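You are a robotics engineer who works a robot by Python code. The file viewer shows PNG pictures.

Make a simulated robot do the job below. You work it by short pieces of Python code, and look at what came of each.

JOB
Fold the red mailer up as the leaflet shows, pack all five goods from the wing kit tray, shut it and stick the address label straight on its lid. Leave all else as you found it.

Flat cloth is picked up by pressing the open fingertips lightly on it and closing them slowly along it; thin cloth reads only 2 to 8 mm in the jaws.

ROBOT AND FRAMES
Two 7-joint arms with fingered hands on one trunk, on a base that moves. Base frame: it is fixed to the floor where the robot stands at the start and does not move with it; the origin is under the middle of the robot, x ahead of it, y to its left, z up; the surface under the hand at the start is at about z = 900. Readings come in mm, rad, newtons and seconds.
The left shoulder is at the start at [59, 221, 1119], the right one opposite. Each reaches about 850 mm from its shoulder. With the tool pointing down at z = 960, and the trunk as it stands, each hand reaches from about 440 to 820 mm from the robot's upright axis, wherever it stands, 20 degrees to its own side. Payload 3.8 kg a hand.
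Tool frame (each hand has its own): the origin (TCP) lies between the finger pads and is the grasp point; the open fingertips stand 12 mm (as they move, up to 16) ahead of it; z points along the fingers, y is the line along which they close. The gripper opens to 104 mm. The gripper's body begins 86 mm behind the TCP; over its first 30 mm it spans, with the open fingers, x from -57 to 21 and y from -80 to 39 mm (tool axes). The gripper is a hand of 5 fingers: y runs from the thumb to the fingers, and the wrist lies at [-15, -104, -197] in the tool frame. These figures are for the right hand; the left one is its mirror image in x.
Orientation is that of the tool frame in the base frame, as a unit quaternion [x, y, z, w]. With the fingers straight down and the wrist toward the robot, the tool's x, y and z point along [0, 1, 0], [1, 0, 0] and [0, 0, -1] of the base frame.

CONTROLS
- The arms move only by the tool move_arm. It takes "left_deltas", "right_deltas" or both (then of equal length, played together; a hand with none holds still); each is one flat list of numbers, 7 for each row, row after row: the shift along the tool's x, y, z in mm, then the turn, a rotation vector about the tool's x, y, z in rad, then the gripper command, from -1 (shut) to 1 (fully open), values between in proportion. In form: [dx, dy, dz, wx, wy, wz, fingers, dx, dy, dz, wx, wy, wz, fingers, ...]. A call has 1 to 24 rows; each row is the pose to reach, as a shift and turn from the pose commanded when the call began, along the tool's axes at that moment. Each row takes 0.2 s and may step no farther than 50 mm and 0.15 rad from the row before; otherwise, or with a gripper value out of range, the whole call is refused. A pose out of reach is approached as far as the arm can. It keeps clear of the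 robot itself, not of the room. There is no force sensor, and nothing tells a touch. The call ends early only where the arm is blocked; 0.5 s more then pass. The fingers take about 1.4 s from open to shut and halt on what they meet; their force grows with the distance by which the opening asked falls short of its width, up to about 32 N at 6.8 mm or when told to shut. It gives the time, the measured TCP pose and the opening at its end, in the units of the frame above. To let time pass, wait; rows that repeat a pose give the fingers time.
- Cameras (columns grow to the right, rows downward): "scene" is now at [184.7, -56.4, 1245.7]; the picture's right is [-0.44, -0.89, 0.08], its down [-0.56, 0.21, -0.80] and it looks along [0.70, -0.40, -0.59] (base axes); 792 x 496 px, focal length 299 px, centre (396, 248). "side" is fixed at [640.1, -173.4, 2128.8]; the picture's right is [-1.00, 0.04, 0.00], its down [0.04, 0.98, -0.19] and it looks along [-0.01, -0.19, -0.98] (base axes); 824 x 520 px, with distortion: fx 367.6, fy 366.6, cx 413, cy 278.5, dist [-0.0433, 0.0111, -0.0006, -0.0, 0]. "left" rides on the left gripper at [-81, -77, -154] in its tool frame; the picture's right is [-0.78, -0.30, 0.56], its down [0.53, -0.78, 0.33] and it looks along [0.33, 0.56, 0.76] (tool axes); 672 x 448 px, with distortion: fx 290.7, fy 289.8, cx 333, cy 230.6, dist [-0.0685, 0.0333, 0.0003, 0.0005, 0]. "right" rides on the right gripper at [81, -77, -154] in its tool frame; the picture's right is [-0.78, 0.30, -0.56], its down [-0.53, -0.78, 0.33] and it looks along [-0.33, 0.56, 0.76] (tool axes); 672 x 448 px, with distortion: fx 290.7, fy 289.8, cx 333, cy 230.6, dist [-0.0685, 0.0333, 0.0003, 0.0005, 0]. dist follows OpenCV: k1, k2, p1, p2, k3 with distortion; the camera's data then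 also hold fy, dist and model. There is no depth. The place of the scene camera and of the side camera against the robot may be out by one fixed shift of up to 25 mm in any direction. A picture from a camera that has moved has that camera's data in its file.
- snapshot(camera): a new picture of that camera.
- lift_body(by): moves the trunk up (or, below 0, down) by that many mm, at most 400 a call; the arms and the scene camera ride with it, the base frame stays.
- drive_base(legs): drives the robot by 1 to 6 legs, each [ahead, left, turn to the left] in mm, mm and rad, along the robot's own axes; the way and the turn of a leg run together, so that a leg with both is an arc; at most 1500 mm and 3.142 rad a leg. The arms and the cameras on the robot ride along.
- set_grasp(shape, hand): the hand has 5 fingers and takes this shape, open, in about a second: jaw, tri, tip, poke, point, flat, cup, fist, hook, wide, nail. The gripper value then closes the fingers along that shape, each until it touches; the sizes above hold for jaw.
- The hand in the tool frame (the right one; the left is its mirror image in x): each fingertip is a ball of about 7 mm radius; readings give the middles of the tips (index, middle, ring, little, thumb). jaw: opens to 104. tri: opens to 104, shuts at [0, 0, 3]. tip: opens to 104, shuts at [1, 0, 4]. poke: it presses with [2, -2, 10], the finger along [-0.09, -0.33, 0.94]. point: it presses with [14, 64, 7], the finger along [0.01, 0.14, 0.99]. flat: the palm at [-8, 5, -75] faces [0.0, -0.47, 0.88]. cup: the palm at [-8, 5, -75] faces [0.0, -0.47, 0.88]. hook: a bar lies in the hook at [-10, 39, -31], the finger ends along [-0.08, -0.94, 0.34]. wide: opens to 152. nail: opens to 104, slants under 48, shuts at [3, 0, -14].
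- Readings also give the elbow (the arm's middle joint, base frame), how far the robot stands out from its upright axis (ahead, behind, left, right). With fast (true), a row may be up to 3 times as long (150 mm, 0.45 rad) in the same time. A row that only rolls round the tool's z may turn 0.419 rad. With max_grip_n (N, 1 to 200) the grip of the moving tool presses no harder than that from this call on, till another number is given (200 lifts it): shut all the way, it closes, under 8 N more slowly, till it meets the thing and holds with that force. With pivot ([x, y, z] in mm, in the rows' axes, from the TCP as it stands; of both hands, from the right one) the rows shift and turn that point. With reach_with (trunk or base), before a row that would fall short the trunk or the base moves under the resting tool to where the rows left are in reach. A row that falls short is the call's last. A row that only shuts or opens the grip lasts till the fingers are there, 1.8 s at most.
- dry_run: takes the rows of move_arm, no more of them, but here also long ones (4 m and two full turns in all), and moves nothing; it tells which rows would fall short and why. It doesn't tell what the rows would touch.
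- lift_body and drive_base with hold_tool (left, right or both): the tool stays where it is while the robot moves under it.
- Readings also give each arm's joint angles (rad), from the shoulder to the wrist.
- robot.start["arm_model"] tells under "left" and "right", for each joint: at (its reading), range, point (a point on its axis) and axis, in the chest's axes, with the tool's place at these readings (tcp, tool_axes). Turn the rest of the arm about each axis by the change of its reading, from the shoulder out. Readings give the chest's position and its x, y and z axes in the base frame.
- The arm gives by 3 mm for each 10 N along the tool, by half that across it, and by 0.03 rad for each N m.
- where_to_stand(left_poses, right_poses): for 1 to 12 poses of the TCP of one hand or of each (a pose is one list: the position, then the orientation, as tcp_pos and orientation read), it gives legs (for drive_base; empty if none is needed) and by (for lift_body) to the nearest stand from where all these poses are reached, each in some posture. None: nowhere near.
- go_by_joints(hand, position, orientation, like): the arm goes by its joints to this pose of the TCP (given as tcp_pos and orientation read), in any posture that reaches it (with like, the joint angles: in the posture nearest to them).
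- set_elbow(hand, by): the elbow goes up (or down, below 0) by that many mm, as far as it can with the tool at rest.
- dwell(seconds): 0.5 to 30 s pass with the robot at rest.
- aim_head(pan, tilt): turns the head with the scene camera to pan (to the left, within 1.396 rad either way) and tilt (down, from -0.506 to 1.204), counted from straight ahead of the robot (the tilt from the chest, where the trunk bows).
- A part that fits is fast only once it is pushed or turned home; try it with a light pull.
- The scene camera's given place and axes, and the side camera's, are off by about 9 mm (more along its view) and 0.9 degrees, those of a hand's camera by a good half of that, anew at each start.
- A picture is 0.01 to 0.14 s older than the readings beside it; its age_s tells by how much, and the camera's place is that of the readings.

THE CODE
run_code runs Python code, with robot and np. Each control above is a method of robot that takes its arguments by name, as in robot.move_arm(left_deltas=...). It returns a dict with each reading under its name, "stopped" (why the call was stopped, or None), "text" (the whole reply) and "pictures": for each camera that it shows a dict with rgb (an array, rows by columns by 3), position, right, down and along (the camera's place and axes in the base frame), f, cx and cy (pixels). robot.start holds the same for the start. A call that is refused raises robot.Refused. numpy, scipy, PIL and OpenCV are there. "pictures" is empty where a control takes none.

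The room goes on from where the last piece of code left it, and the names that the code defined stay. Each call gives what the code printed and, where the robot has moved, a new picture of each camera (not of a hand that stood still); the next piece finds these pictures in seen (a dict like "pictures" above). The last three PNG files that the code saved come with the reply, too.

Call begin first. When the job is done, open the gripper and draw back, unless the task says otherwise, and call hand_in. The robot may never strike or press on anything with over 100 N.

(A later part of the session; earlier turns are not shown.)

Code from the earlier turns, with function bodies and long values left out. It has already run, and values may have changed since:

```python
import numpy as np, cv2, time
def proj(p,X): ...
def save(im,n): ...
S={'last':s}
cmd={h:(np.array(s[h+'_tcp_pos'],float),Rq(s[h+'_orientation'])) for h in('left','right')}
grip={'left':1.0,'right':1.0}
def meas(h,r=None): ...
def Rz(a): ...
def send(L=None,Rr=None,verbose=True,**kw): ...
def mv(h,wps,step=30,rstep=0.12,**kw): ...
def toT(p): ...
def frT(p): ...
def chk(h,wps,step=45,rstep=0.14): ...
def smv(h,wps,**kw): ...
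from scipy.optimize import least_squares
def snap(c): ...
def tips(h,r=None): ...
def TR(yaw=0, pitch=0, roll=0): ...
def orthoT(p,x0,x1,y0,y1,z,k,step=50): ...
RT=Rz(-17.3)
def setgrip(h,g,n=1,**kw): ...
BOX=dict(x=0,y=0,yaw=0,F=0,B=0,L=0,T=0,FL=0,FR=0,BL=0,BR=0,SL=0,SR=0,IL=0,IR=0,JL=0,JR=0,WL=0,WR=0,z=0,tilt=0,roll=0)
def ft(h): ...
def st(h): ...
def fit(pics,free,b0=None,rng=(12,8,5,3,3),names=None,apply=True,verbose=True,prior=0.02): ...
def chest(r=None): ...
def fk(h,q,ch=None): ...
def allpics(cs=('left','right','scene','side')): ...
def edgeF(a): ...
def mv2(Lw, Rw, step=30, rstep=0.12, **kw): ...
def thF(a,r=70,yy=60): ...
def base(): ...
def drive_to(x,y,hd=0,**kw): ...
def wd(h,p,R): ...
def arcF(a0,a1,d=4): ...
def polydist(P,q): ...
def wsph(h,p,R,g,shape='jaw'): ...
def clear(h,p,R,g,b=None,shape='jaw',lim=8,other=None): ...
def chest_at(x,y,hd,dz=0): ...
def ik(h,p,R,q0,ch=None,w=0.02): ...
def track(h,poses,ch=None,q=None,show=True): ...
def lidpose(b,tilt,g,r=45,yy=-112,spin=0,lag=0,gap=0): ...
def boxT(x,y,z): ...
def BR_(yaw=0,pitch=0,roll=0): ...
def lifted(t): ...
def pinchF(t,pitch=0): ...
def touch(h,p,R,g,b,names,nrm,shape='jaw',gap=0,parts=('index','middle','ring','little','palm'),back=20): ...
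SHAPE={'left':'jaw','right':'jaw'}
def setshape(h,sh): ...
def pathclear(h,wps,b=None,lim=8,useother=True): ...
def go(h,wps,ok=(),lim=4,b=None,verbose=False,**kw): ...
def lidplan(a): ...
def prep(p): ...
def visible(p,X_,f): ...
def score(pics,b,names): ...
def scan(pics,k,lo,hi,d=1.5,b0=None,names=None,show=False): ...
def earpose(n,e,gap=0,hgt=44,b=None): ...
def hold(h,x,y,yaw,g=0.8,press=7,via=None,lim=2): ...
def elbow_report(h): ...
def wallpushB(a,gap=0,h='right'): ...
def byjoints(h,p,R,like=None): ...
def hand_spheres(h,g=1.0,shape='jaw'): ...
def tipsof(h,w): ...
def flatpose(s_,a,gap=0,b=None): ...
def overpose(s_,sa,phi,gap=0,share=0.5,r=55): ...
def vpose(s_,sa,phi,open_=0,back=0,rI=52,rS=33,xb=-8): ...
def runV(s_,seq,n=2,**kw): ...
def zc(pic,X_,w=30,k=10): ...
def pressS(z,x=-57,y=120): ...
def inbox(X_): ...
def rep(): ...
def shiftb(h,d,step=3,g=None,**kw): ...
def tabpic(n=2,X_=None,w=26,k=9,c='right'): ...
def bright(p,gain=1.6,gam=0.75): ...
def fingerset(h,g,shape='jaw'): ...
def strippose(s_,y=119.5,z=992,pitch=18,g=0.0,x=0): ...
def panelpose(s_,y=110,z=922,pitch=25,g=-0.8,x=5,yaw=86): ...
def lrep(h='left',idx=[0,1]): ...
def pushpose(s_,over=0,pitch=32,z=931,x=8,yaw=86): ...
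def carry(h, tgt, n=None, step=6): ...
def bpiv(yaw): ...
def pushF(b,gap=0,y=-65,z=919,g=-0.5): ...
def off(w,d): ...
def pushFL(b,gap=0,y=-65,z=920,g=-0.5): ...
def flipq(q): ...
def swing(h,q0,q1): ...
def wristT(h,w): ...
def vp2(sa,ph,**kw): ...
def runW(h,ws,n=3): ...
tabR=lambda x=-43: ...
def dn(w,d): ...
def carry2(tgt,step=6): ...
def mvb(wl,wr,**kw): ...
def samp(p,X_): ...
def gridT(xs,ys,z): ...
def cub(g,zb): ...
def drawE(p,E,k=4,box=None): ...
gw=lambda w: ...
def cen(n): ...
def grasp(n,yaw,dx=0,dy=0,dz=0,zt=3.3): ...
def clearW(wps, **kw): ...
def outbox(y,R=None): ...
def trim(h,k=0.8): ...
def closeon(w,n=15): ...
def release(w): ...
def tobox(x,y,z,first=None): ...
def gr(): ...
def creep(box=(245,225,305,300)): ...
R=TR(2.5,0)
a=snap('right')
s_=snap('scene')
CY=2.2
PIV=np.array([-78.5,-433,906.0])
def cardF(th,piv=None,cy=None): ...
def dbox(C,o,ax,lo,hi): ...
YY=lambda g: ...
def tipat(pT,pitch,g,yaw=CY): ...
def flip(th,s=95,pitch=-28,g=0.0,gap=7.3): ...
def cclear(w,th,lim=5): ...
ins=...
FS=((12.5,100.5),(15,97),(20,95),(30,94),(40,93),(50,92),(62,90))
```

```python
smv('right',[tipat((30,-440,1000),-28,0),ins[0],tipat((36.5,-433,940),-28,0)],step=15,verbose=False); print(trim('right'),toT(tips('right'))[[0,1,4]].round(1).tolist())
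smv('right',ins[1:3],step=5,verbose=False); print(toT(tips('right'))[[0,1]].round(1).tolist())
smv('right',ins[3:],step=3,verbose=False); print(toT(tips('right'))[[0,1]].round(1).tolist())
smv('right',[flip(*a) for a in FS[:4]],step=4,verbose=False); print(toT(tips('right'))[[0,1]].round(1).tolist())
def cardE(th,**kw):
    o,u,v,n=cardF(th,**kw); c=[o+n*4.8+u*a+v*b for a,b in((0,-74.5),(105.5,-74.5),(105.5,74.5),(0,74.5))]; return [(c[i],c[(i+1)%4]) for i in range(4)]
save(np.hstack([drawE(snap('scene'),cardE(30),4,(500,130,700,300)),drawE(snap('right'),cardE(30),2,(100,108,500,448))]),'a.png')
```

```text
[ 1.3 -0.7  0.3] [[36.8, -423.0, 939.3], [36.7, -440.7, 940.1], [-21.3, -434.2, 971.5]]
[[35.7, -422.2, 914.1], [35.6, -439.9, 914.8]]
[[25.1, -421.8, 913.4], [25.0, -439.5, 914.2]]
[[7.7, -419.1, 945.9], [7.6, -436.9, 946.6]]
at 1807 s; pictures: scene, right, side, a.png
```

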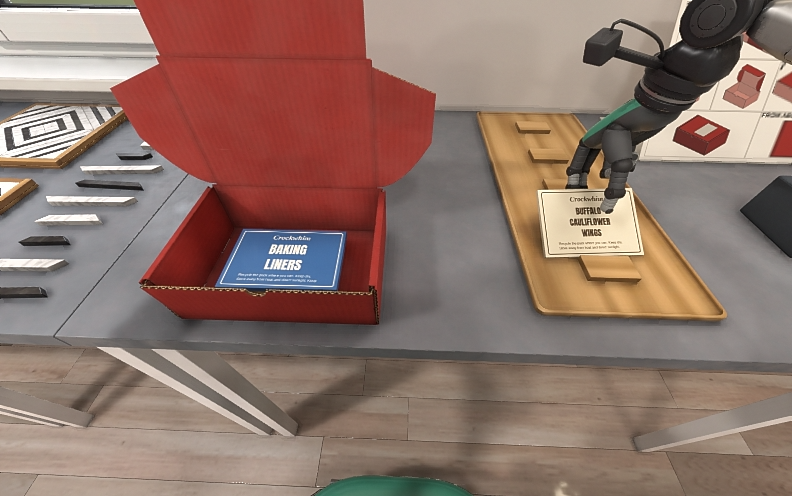

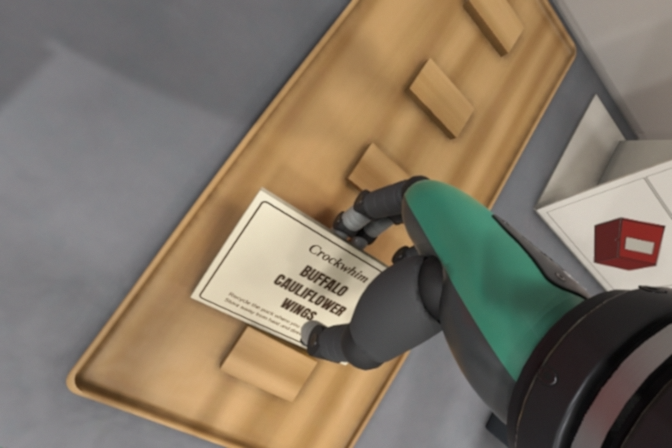

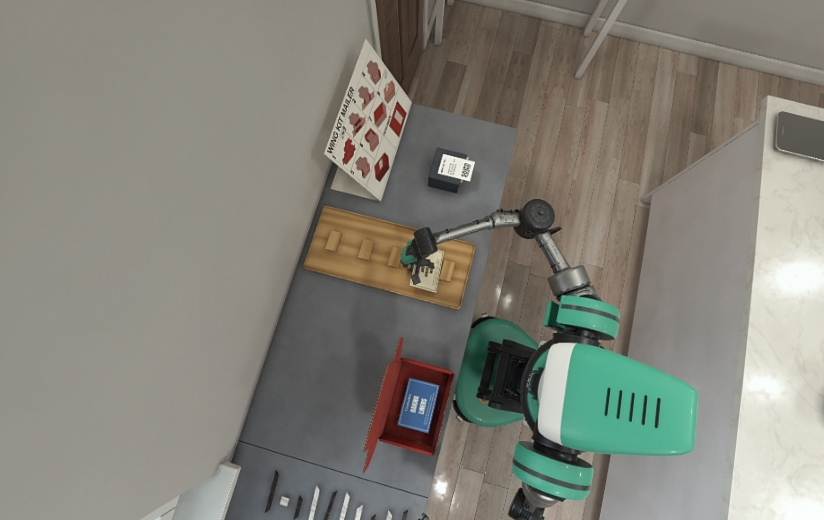

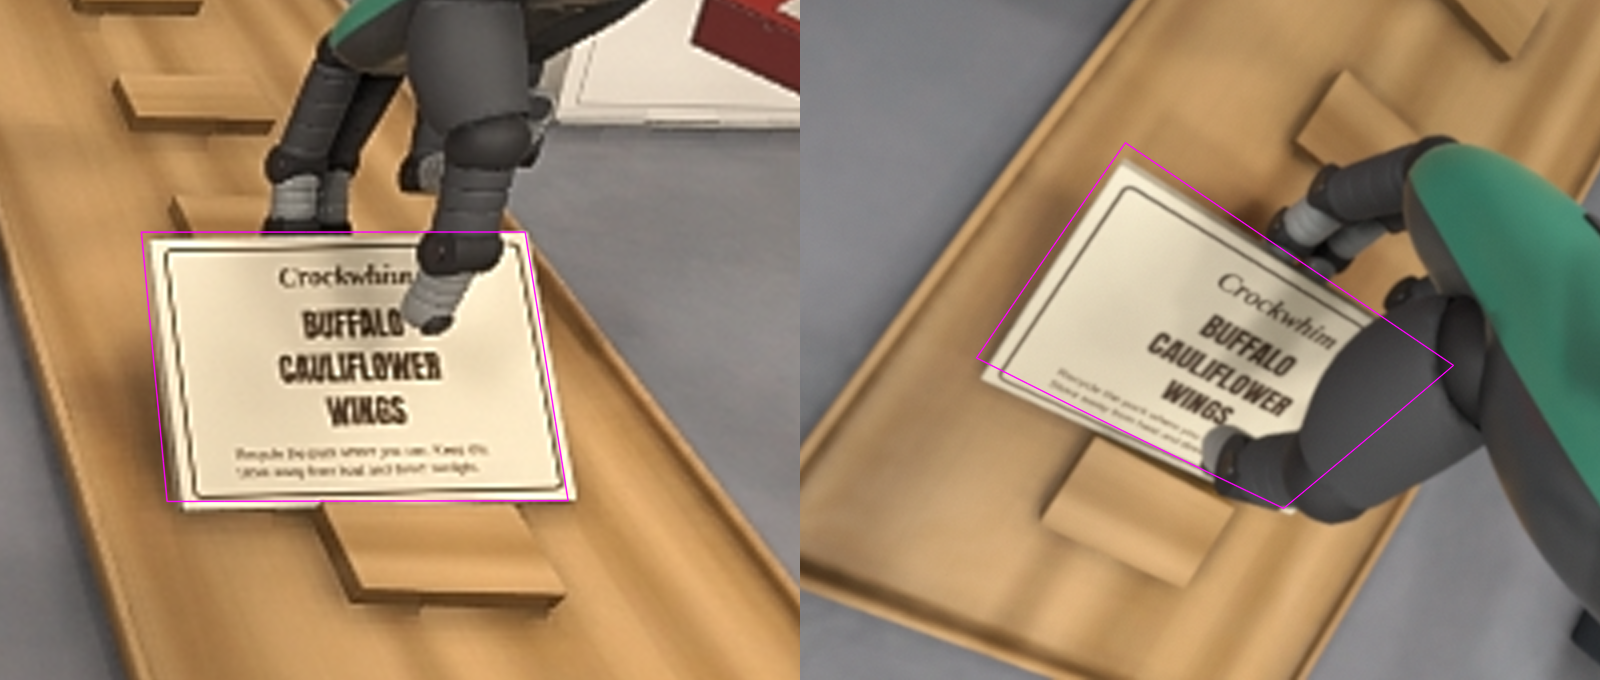

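```python
import inspect
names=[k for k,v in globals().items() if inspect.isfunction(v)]
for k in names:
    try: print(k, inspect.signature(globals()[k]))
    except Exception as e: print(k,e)
print(PIV,CY,BOX,FS)
```

```text
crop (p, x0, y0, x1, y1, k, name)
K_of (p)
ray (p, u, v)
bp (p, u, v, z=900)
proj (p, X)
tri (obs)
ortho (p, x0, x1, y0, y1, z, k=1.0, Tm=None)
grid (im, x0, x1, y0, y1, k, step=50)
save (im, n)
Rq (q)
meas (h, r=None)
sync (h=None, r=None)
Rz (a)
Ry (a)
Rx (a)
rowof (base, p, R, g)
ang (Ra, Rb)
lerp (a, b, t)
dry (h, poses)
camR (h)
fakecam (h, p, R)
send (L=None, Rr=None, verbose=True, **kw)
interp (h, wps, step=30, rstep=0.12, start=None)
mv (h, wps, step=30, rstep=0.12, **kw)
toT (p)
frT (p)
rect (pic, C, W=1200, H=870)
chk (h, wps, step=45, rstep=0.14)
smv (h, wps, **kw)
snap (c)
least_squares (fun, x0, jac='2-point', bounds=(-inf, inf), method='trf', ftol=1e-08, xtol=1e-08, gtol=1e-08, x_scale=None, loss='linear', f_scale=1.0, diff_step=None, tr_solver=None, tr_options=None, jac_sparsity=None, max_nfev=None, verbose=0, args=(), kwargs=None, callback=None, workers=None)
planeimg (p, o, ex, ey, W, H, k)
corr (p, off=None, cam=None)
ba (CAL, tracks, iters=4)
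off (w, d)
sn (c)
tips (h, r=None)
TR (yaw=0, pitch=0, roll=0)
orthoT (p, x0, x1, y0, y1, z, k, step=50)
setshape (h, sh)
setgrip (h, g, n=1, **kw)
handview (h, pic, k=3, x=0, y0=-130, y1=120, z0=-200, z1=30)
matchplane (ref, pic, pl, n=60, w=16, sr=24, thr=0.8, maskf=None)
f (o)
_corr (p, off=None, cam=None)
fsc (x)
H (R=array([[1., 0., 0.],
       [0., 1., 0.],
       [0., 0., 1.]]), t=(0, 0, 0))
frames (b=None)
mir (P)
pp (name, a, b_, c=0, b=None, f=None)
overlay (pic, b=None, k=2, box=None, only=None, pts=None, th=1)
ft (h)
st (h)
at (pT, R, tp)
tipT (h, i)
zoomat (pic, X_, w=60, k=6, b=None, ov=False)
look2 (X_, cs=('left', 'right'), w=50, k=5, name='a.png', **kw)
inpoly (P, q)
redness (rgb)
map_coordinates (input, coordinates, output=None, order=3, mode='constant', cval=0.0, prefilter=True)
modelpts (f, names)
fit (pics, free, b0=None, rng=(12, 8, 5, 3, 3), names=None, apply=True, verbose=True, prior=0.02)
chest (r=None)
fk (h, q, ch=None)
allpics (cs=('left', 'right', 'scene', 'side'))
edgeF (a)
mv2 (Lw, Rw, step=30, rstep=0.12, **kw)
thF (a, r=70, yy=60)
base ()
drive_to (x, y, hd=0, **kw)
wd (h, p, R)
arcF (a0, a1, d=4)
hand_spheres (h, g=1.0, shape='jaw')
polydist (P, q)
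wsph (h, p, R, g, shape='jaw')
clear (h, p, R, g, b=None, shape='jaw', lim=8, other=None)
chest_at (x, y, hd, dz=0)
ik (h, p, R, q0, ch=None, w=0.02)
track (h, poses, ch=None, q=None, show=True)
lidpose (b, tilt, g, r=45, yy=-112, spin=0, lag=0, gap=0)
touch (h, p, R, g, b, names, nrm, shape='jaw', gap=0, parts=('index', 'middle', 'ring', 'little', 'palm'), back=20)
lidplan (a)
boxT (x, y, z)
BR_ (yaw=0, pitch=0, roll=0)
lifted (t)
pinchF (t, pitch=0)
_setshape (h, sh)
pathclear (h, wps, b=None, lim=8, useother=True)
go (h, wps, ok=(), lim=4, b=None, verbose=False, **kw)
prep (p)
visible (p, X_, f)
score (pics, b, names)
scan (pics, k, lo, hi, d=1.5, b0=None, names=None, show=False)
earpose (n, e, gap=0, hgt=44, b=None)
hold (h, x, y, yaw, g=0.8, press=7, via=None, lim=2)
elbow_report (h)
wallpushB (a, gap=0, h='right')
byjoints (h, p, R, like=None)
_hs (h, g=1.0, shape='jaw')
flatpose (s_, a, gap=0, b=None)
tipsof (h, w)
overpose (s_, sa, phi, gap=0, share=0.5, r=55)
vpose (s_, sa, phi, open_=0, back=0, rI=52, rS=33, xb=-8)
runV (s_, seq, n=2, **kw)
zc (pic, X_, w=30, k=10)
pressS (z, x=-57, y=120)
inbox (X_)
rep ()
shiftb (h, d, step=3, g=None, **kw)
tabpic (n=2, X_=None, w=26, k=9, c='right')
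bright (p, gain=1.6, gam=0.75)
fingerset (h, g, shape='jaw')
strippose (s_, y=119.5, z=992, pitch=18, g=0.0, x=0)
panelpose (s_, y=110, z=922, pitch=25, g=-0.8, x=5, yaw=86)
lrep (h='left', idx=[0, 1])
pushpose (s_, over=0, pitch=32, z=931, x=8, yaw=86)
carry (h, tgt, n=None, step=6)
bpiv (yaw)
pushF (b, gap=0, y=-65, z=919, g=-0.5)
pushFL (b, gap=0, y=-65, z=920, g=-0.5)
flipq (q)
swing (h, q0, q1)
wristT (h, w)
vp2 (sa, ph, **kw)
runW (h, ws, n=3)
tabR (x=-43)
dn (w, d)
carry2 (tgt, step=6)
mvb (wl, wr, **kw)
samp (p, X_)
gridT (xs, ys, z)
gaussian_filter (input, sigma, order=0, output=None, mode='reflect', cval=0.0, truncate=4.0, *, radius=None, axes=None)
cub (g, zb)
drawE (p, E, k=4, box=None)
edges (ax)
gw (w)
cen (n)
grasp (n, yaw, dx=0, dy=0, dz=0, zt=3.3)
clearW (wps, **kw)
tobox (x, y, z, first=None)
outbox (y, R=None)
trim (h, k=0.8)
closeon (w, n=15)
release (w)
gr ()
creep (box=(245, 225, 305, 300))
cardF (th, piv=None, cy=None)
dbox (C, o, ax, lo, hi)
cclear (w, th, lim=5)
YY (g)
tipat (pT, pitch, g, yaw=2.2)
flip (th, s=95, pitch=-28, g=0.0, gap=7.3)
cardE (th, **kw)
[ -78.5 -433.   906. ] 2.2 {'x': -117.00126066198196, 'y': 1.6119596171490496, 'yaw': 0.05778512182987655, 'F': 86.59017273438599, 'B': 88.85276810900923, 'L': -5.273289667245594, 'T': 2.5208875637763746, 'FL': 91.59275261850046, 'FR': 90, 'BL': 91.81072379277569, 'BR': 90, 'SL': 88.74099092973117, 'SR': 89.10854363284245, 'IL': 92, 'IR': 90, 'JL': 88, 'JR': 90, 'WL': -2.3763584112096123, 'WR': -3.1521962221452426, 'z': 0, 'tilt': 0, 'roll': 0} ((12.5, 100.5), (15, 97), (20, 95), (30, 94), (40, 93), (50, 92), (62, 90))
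at 1807 s; pictures: none, as the robot has not moved
```

```python
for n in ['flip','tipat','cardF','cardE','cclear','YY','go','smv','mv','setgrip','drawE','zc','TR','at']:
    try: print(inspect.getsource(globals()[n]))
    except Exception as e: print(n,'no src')
P=allpics()
for c in P: print(c, P[c]['rgb'].shape)
save(P['right']['rgb'],'a.png'); save(P['scene']['rgb'],'b.png')
st('right')
print(grip,SHAPE)
```

```text
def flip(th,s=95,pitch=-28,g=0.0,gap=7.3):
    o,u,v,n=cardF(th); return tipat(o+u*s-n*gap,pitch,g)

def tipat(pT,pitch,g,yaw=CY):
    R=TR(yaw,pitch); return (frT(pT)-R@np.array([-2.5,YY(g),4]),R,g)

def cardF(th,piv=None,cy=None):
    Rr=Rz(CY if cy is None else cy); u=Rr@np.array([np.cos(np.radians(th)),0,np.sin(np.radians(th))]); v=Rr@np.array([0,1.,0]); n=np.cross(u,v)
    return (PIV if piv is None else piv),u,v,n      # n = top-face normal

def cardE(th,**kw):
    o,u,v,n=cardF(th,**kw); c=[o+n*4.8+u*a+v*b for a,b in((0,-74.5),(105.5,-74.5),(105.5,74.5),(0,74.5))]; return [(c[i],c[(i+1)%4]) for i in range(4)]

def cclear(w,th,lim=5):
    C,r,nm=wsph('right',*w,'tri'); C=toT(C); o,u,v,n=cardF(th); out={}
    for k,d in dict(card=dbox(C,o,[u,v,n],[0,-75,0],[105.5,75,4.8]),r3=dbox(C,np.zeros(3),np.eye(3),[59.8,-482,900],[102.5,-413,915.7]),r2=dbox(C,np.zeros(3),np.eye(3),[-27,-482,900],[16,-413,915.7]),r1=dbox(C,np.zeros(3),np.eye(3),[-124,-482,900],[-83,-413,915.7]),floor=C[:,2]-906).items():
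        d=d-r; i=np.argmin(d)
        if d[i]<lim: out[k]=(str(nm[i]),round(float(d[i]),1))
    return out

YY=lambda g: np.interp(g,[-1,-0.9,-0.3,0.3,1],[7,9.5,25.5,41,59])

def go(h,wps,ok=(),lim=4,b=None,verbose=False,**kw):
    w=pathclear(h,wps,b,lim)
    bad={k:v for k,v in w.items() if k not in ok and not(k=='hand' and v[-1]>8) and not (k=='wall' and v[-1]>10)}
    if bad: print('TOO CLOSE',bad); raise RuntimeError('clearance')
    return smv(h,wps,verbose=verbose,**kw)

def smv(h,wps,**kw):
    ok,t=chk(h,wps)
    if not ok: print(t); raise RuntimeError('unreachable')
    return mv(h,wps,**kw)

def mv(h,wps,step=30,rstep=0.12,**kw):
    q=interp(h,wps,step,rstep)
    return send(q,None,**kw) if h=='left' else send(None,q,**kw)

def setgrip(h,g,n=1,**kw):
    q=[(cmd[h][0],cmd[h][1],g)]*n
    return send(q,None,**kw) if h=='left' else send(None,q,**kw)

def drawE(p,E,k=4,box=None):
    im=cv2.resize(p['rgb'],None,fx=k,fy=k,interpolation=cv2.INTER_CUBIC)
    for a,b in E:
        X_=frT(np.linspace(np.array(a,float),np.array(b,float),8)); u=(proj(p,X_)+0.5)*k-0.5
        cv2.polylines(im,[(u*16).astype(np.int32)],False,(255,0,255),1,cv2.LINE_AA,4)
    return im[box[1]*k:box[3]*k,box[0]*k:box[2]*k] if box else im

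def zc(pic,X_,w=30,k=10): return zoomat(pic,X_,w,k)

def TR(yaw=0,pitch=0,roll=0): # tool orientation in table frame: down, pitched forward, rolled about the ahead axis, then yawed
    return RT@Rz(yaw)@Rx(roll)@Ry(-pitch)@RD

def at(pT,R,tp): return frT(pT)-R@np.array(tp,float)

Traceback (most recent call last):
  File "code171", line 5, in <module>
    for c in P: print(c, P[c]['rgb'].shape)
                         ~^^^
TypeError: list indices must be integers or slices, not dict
at 1807 s; pictures: none, as the robot has not moved
```

```python
pr=snap('right'); ps=snap('scene')
save(drawE(pr,cardE(30),k=2),'a.png'); save(drawE(ps,cardE(30),k=2),'b.png')
print(st('right'), grip, SHAPE)
```

```text
cmd [ -21.1 -428.3  965.8] err [ 1.2 -0.3 -0.5] tips [[8.4, 33.7, 4.1], [-9.3, 32.7, 3.7], [-0.7, -33.0, 3.0]] {'left': 0.0, 'right': 0.0} {'left': 'jaw', 'right': 'tri'}
at 1807 s; pictures: a.png, b.png
```

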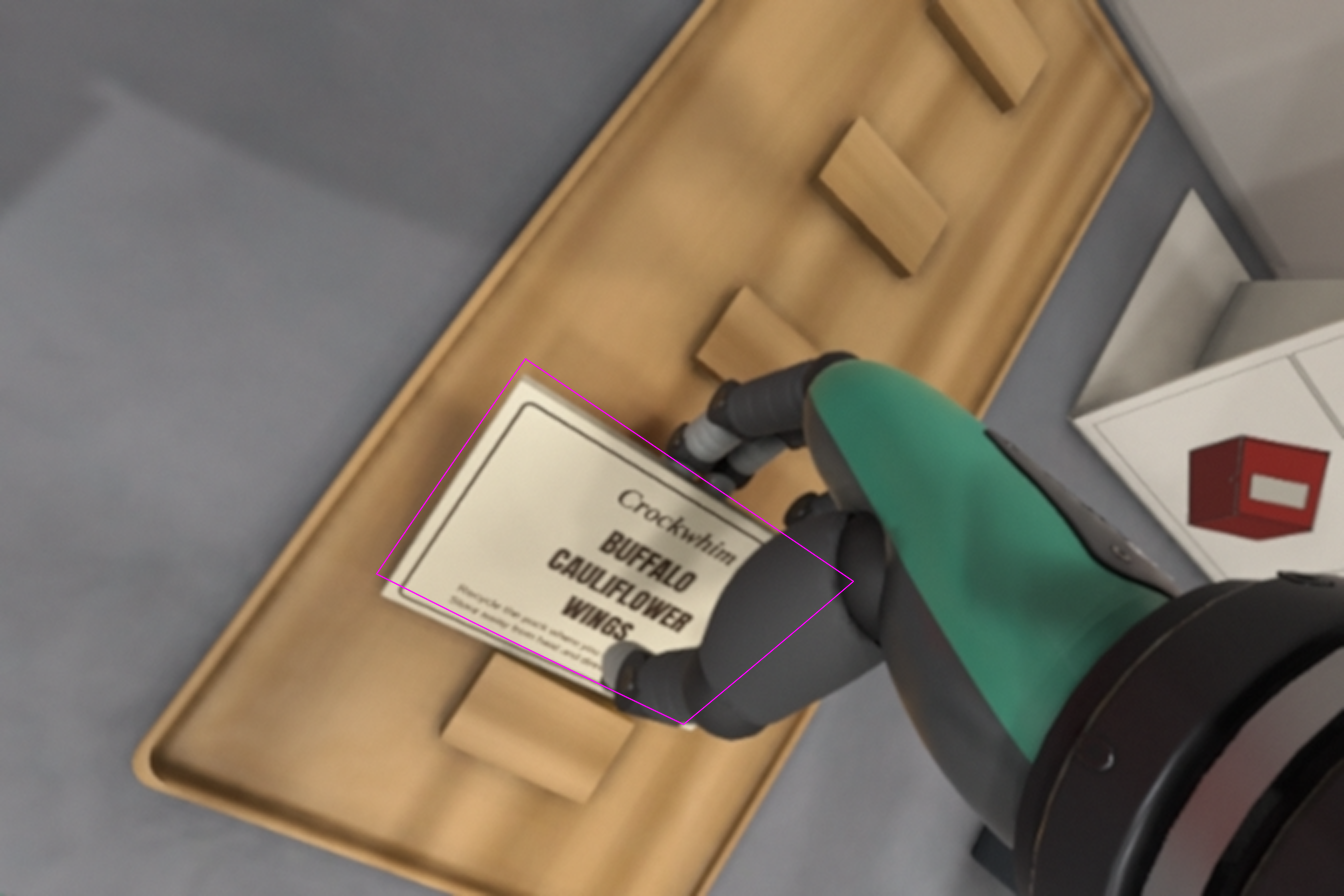

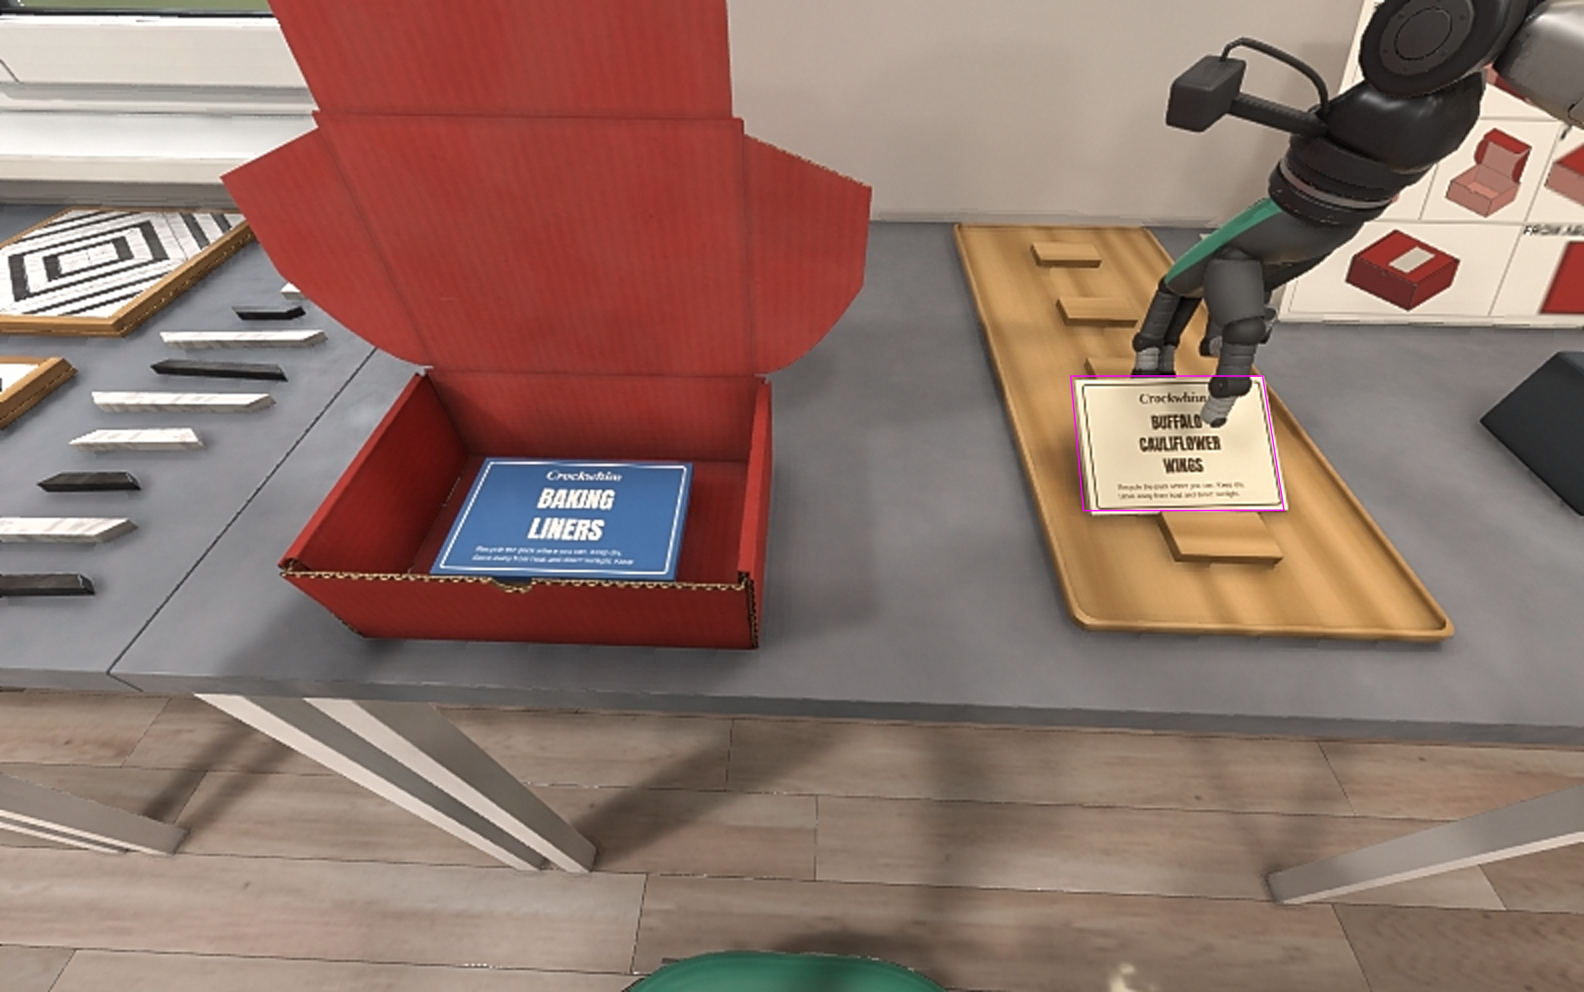

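```python
obsR=[((105.5,74.5),(521/2,377/2)),((0,74.5),(381/2,594/2)),((0,-74.5),(693/2,729/2))]
obsS=[((105.5,74.5),(1075/2,379/2)),((105.5,-74.5),(1266/2,377/2)),((0,74.5),(1089/2,513/2)),((0,-74.5),(1288/2,510/2))]
def res(x,ws=0.4):
    o,u,v,n=cardF(x[3],piv=np.array([x[0],x[1],906]),cy=x[2]); r=[]
    for p,ob,w in((pr,obsR,1),(ps,obsS,ws)):
        for (a,b),uv in ob: r+=list(w*(proj(p,frT(o+n*4.8+u*a+v*b))[0]-np.array(uv)+0.25))
    return r
s=least_squares(res,[-80,-434,1,30]); print(s.x.round(1),np.round(s.fun,1))
print(toT(tips('right')).round(1))
o,u,v,n=cardF(s.x[3],piv=np.array([s.x[0],s.x[1],906]),cy=s.x[2])
print(((toT(tips('right'))-o)@np.c_[u,v,n]).round(1))
```

```text
[ -81.2 -438.6    4.3   29.7] [-0.   0.1  0.2 -0.3 -0.4 -0.2  0.   0.3 -0.3 -0.2  0.8  0.6  0.6  0. ]
[[   7.7 -419.1  945.9]
 [   7.6 -436.9  946.6]
 [   0.3 -453.7 1016.7]
 [   3.9 -464.1 1023.9]
 [ -50.3 -430.4  978.2]]
[[ 98.1  12.6 -10. ]
 [ 97.2  -5.   -8.6]
 [124.5 -21.2  56.4]
 [130.4 -31.9  61.3]
 [ 63.1   5.8  47.1]]
at 1807 s; pictures: none, as the robot has not moved
```

```python
PIV=np.array([-80.5,-435.,906.]); CY=2.6
for th,s_ in ((33,95),(40,93),(50,92),(62,90)):
    w=flip(th,s_); print(th,toT(w[0]).round(1),cclear(w,th))
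ws=[flip(th,s_) for th,s_ in ((33,95.5),(36,94.5),(40,93),(45,92.5),(50,92))]
smv('right',ws,step=3,verbose=True)
pr=snap('right'); ps=snap('scene')
save(drawE(pr,cardE(50),k=2),'a.png'); save(drawE(ps,cardE(50),k=4,box=(480,100,720,340)),'b.png')
```

```text
33 [ -24.5 -429.8  970.8] {'card': ('middle2', 0.3)}
40 [ -32.2 -430.1  979.3] {'card': ('middle2', 0.3)}
50 [ -43.4 -430.6  990.9] {'card': ('middle2', 0.3)}
62 [ -59.4 -431.3 1001.2] {'card': ('middle2', 0.2)}
right at [ -43.1 -430.8  990.1] err [ 0.3 -0.2 -0.8] rot [ 0.3  0.  -0.2] w 52.0
at 1810 s; pictures: scene, right, side, a.png, b.png
```

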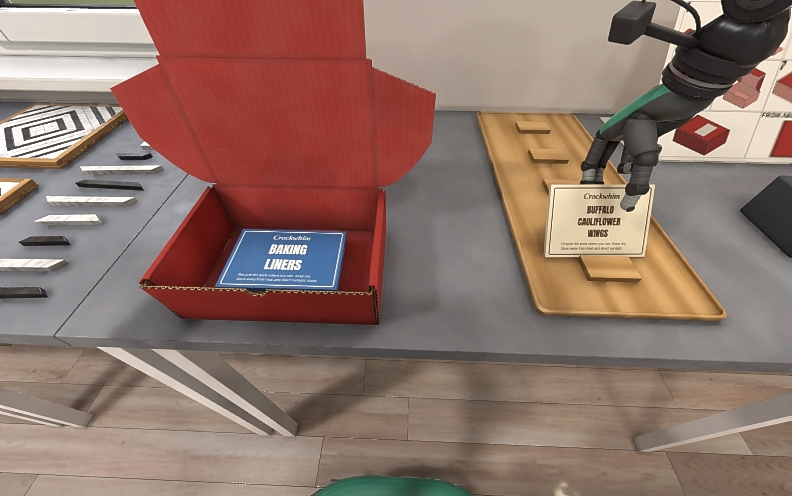

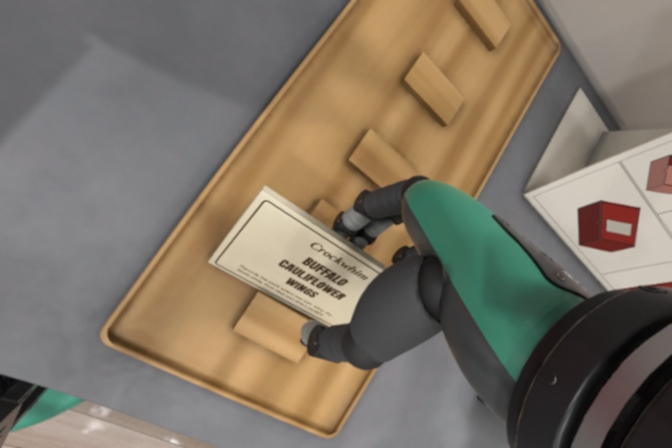

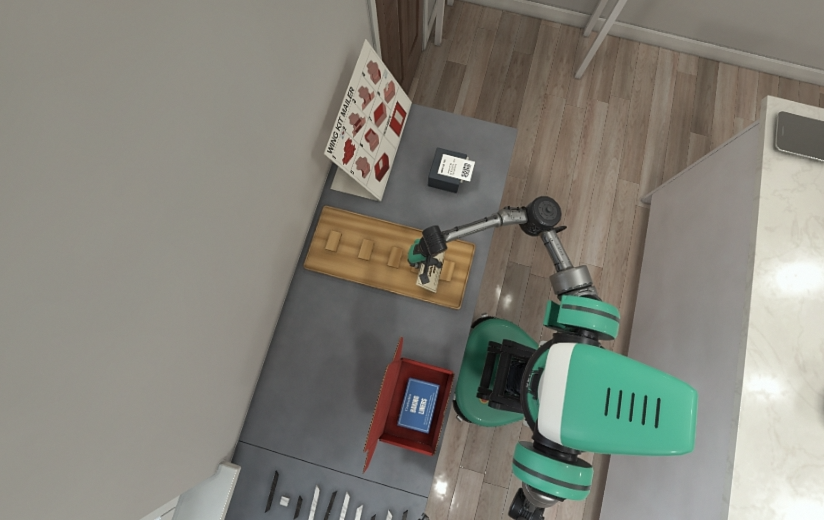

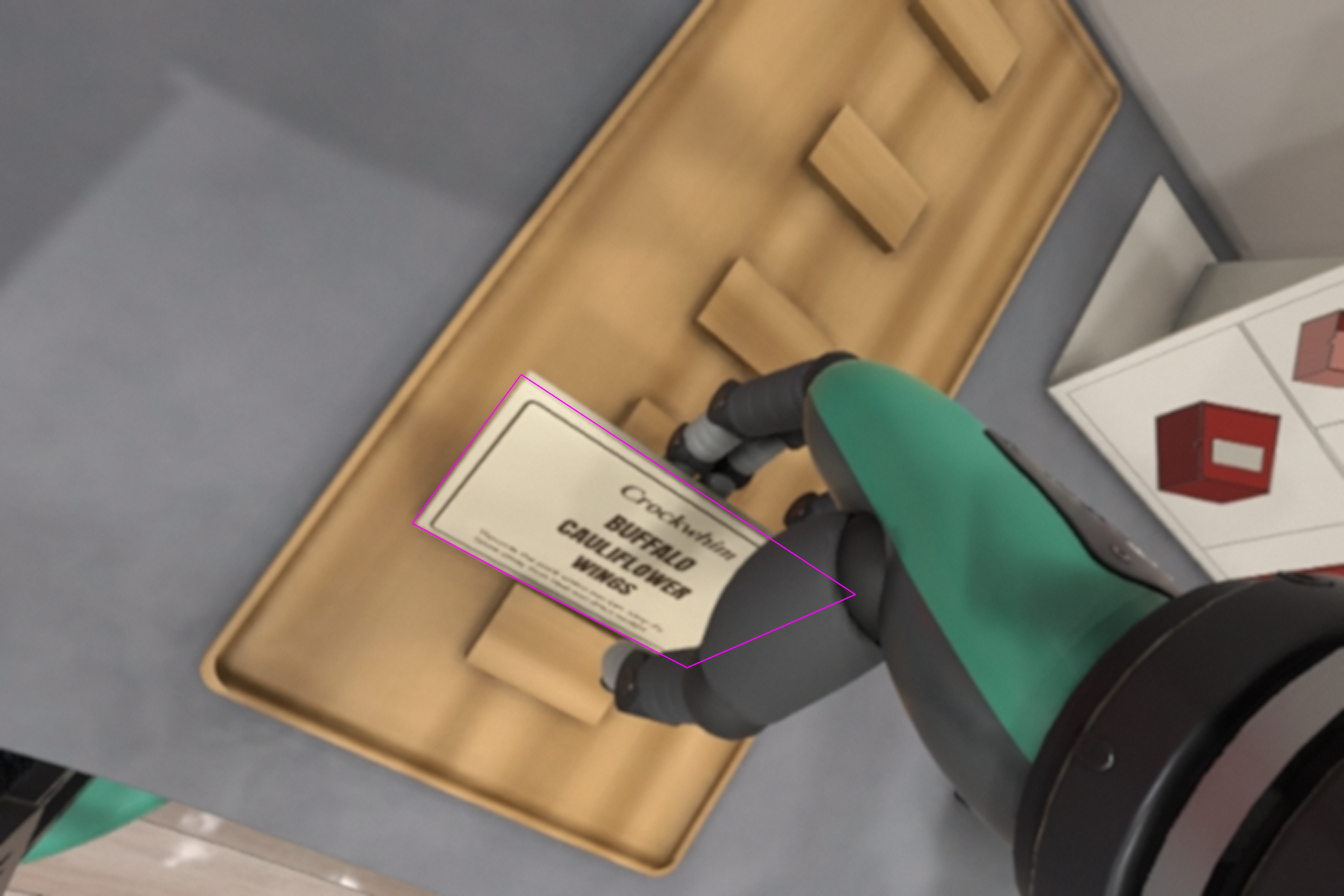

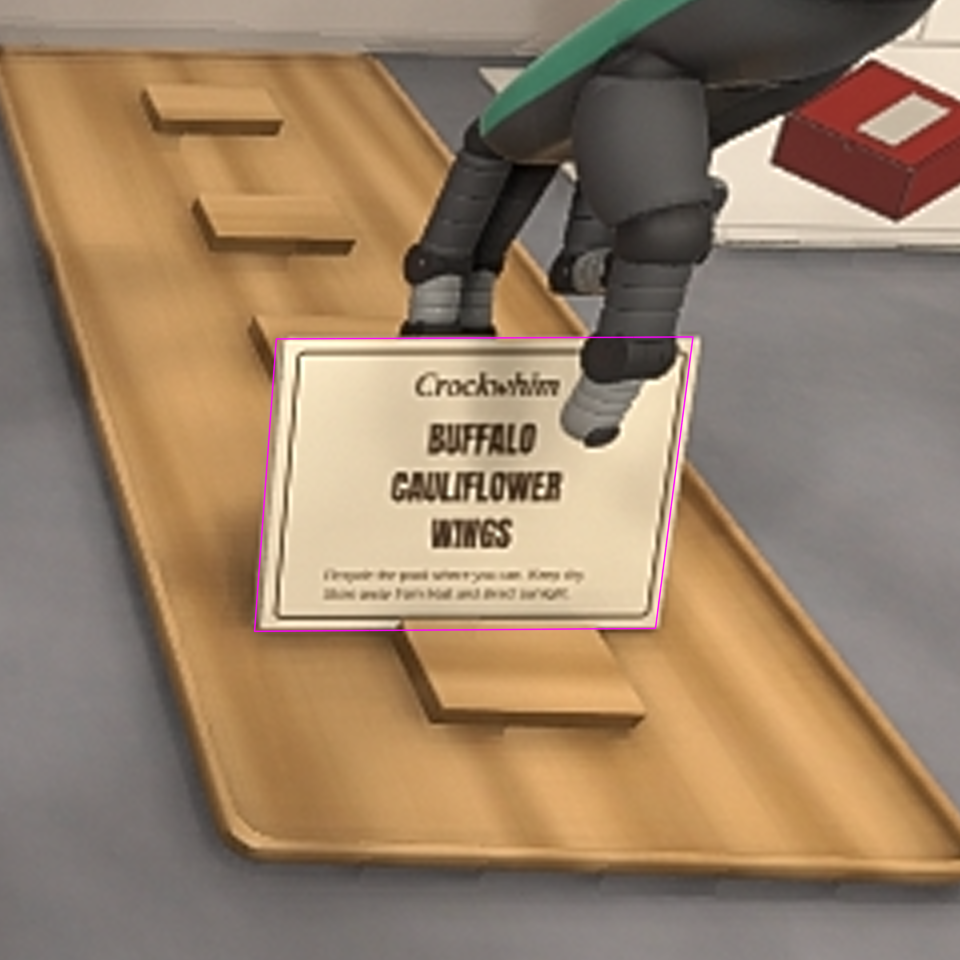

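```python
PIV=np.array([-79.5,-436.,906.])
ws=[flip(th,s_) for th,s_ in ((54,91),(58,89),(62,87))]
print([cclear(w,th) for w,th in zip(ws,(54,58,62))])
smv('right',ws,step=3,verbose=True)
ws=[flip(62,87,g=g) for g in np.linspace(0,-0.6,9)[1:]]
print([cclear(w,62) for w in ws[-2:]])
send(None,ws+[ws[-1]]*2)
pr=snap('right'); ps=snap('scene')
save(drawE(pr,cardE(62),k=2),'a.png'); save(drawE(ps,cardE(62),k=4,box=(480,100,720,340)),'b.png')
o,u,v,n=cardF(62); print(((toT(tips('right'))-o)@np.c_[u,v,n]).round(1))
```

```text
[{'card': ('middle2', 0.3)}, {'card': ('middle2', 0.2)}, {'card': ('middle2', 0.2)}]
right at [ -59.4 -432.   997. ] err [ 0.4  0.4 -1.5] rot [ 0.2 -0.  -0.2] w 52.0
[{'card': ('middle2', 0.2)}, {'card': ('middle2', 0.2)}]
right at [ -45.5 -433.9  990. ] err [ 0.4 -2.  -1.1] rot [ 0.3  0.  -0.2] w 17.9
[[ 86.4   9.5  -7.7]
 [ 85.7  -8.7  -7.7]
 [144.4 -25.4  16.7]
 [152.1 -37.3  16.7]
 [ 87.6   1.2  25.5]]
at 1814 s; pictures: scene, right, side, a.png, b.png
```

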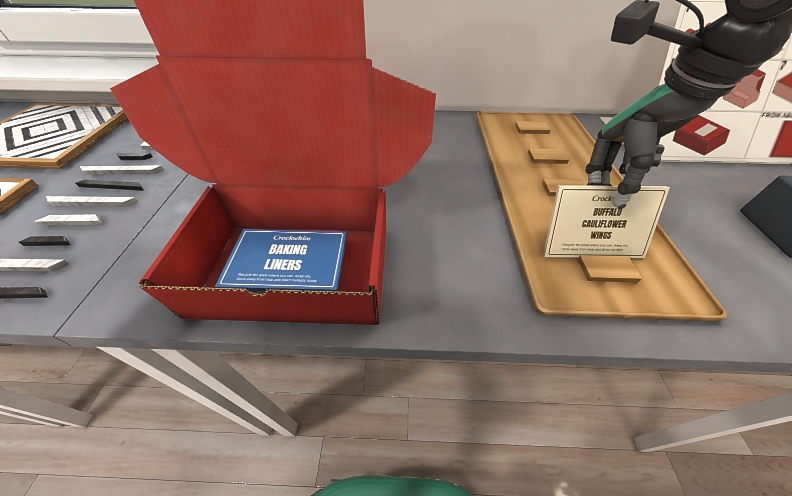

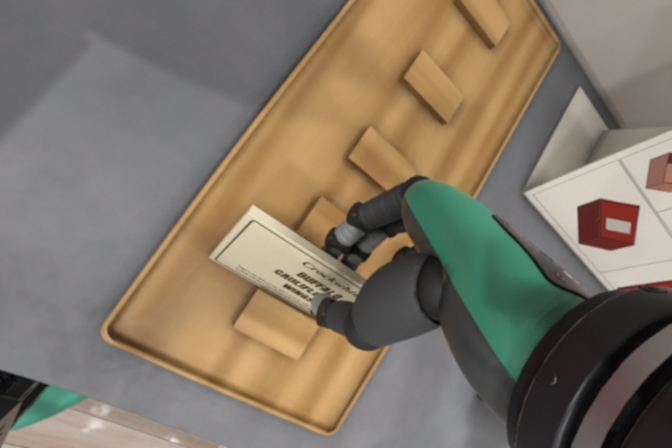

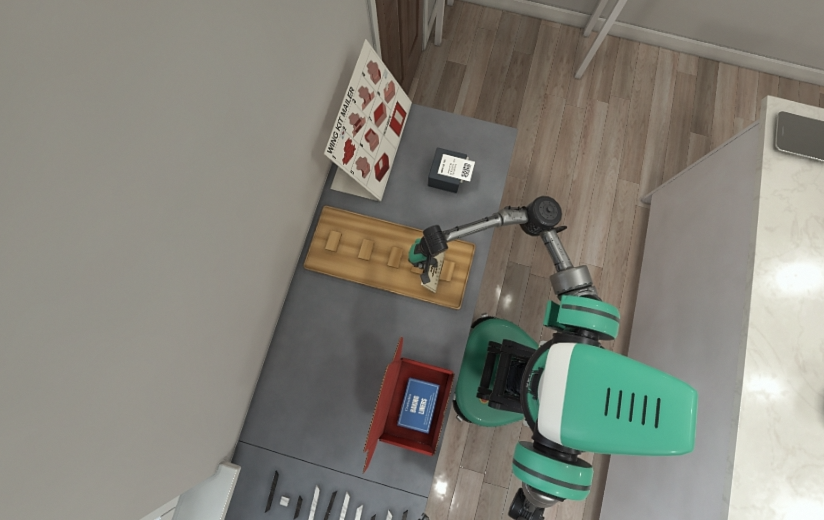

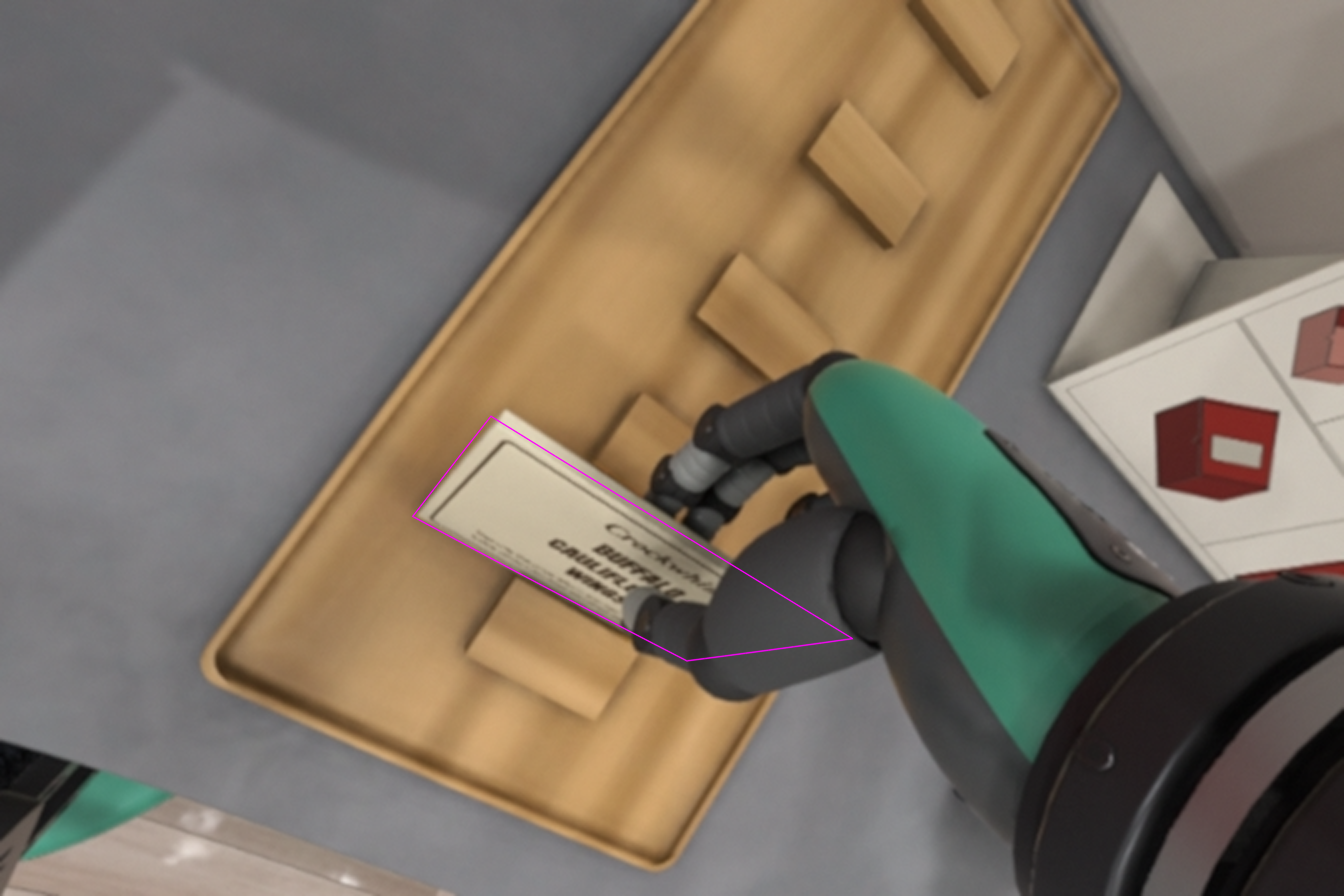

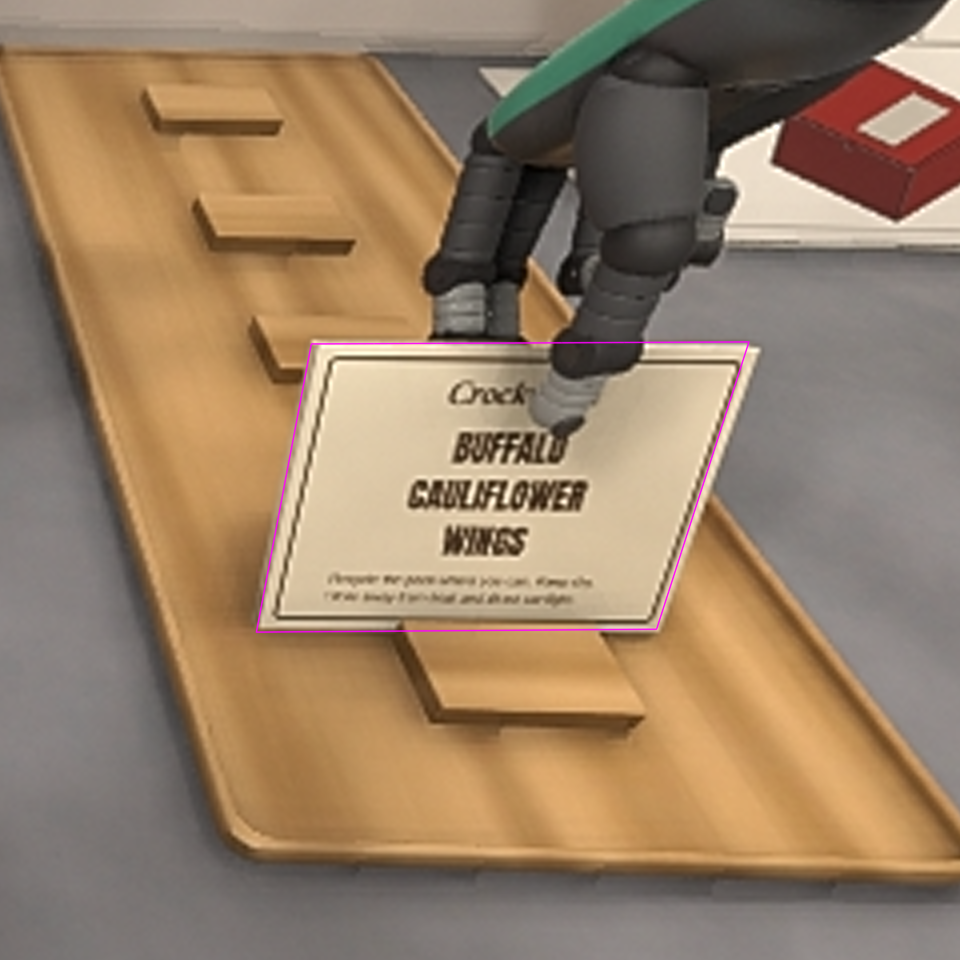

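```python
o,u,v,n=cardF(62); R=TR(2.2,-28)
pc=frT(o+u*89.5+n*2.2+v*0.5)
send(None,[((cmd['right'][0]+pc)/2,R,-0.7),(pc,R,-0.8),(pc,R,-0.9),(pc,R,-1),(pc,R,-1),(pc,R,-1)],max_grip_n=20)
setgrip('right',-1,4,verbose=False)
print(S['last']['right_width'],((toT(tips('right'))-o)@np.c_[u,v,n]).round(1)[[0,1,4]])
mv('right',[(pc+RT@(u*6+np.array([0,0,8.])),R)],step=3)
pr=snap('right'); ps=snap('scene')
save(drawE(pr,cardE(62),k=2),'a.png'); save(drawE(ps,cardE(62),k=4,box=(480,100,720,340)),'b.png')
```

```text
right at [ -38.5 -435.2  986.3] err [ 1.  -1.5  0.2] rot [ 0.2 -0.1 -0.1] w 8.6
8.6 [[ 86.6   7.1  -8.1]
 [ 87.9 -11.4  -7.9]
 [ 89.1  -0.5   8. ]]
right at [ -36.  -435.   999.1] err [ 0.6 -1.5 -0.3] rot [ 0.4  0.1 -0.1] w 8.4
at 1818 s; pictures: scene, right, side, a.png, b.png
```

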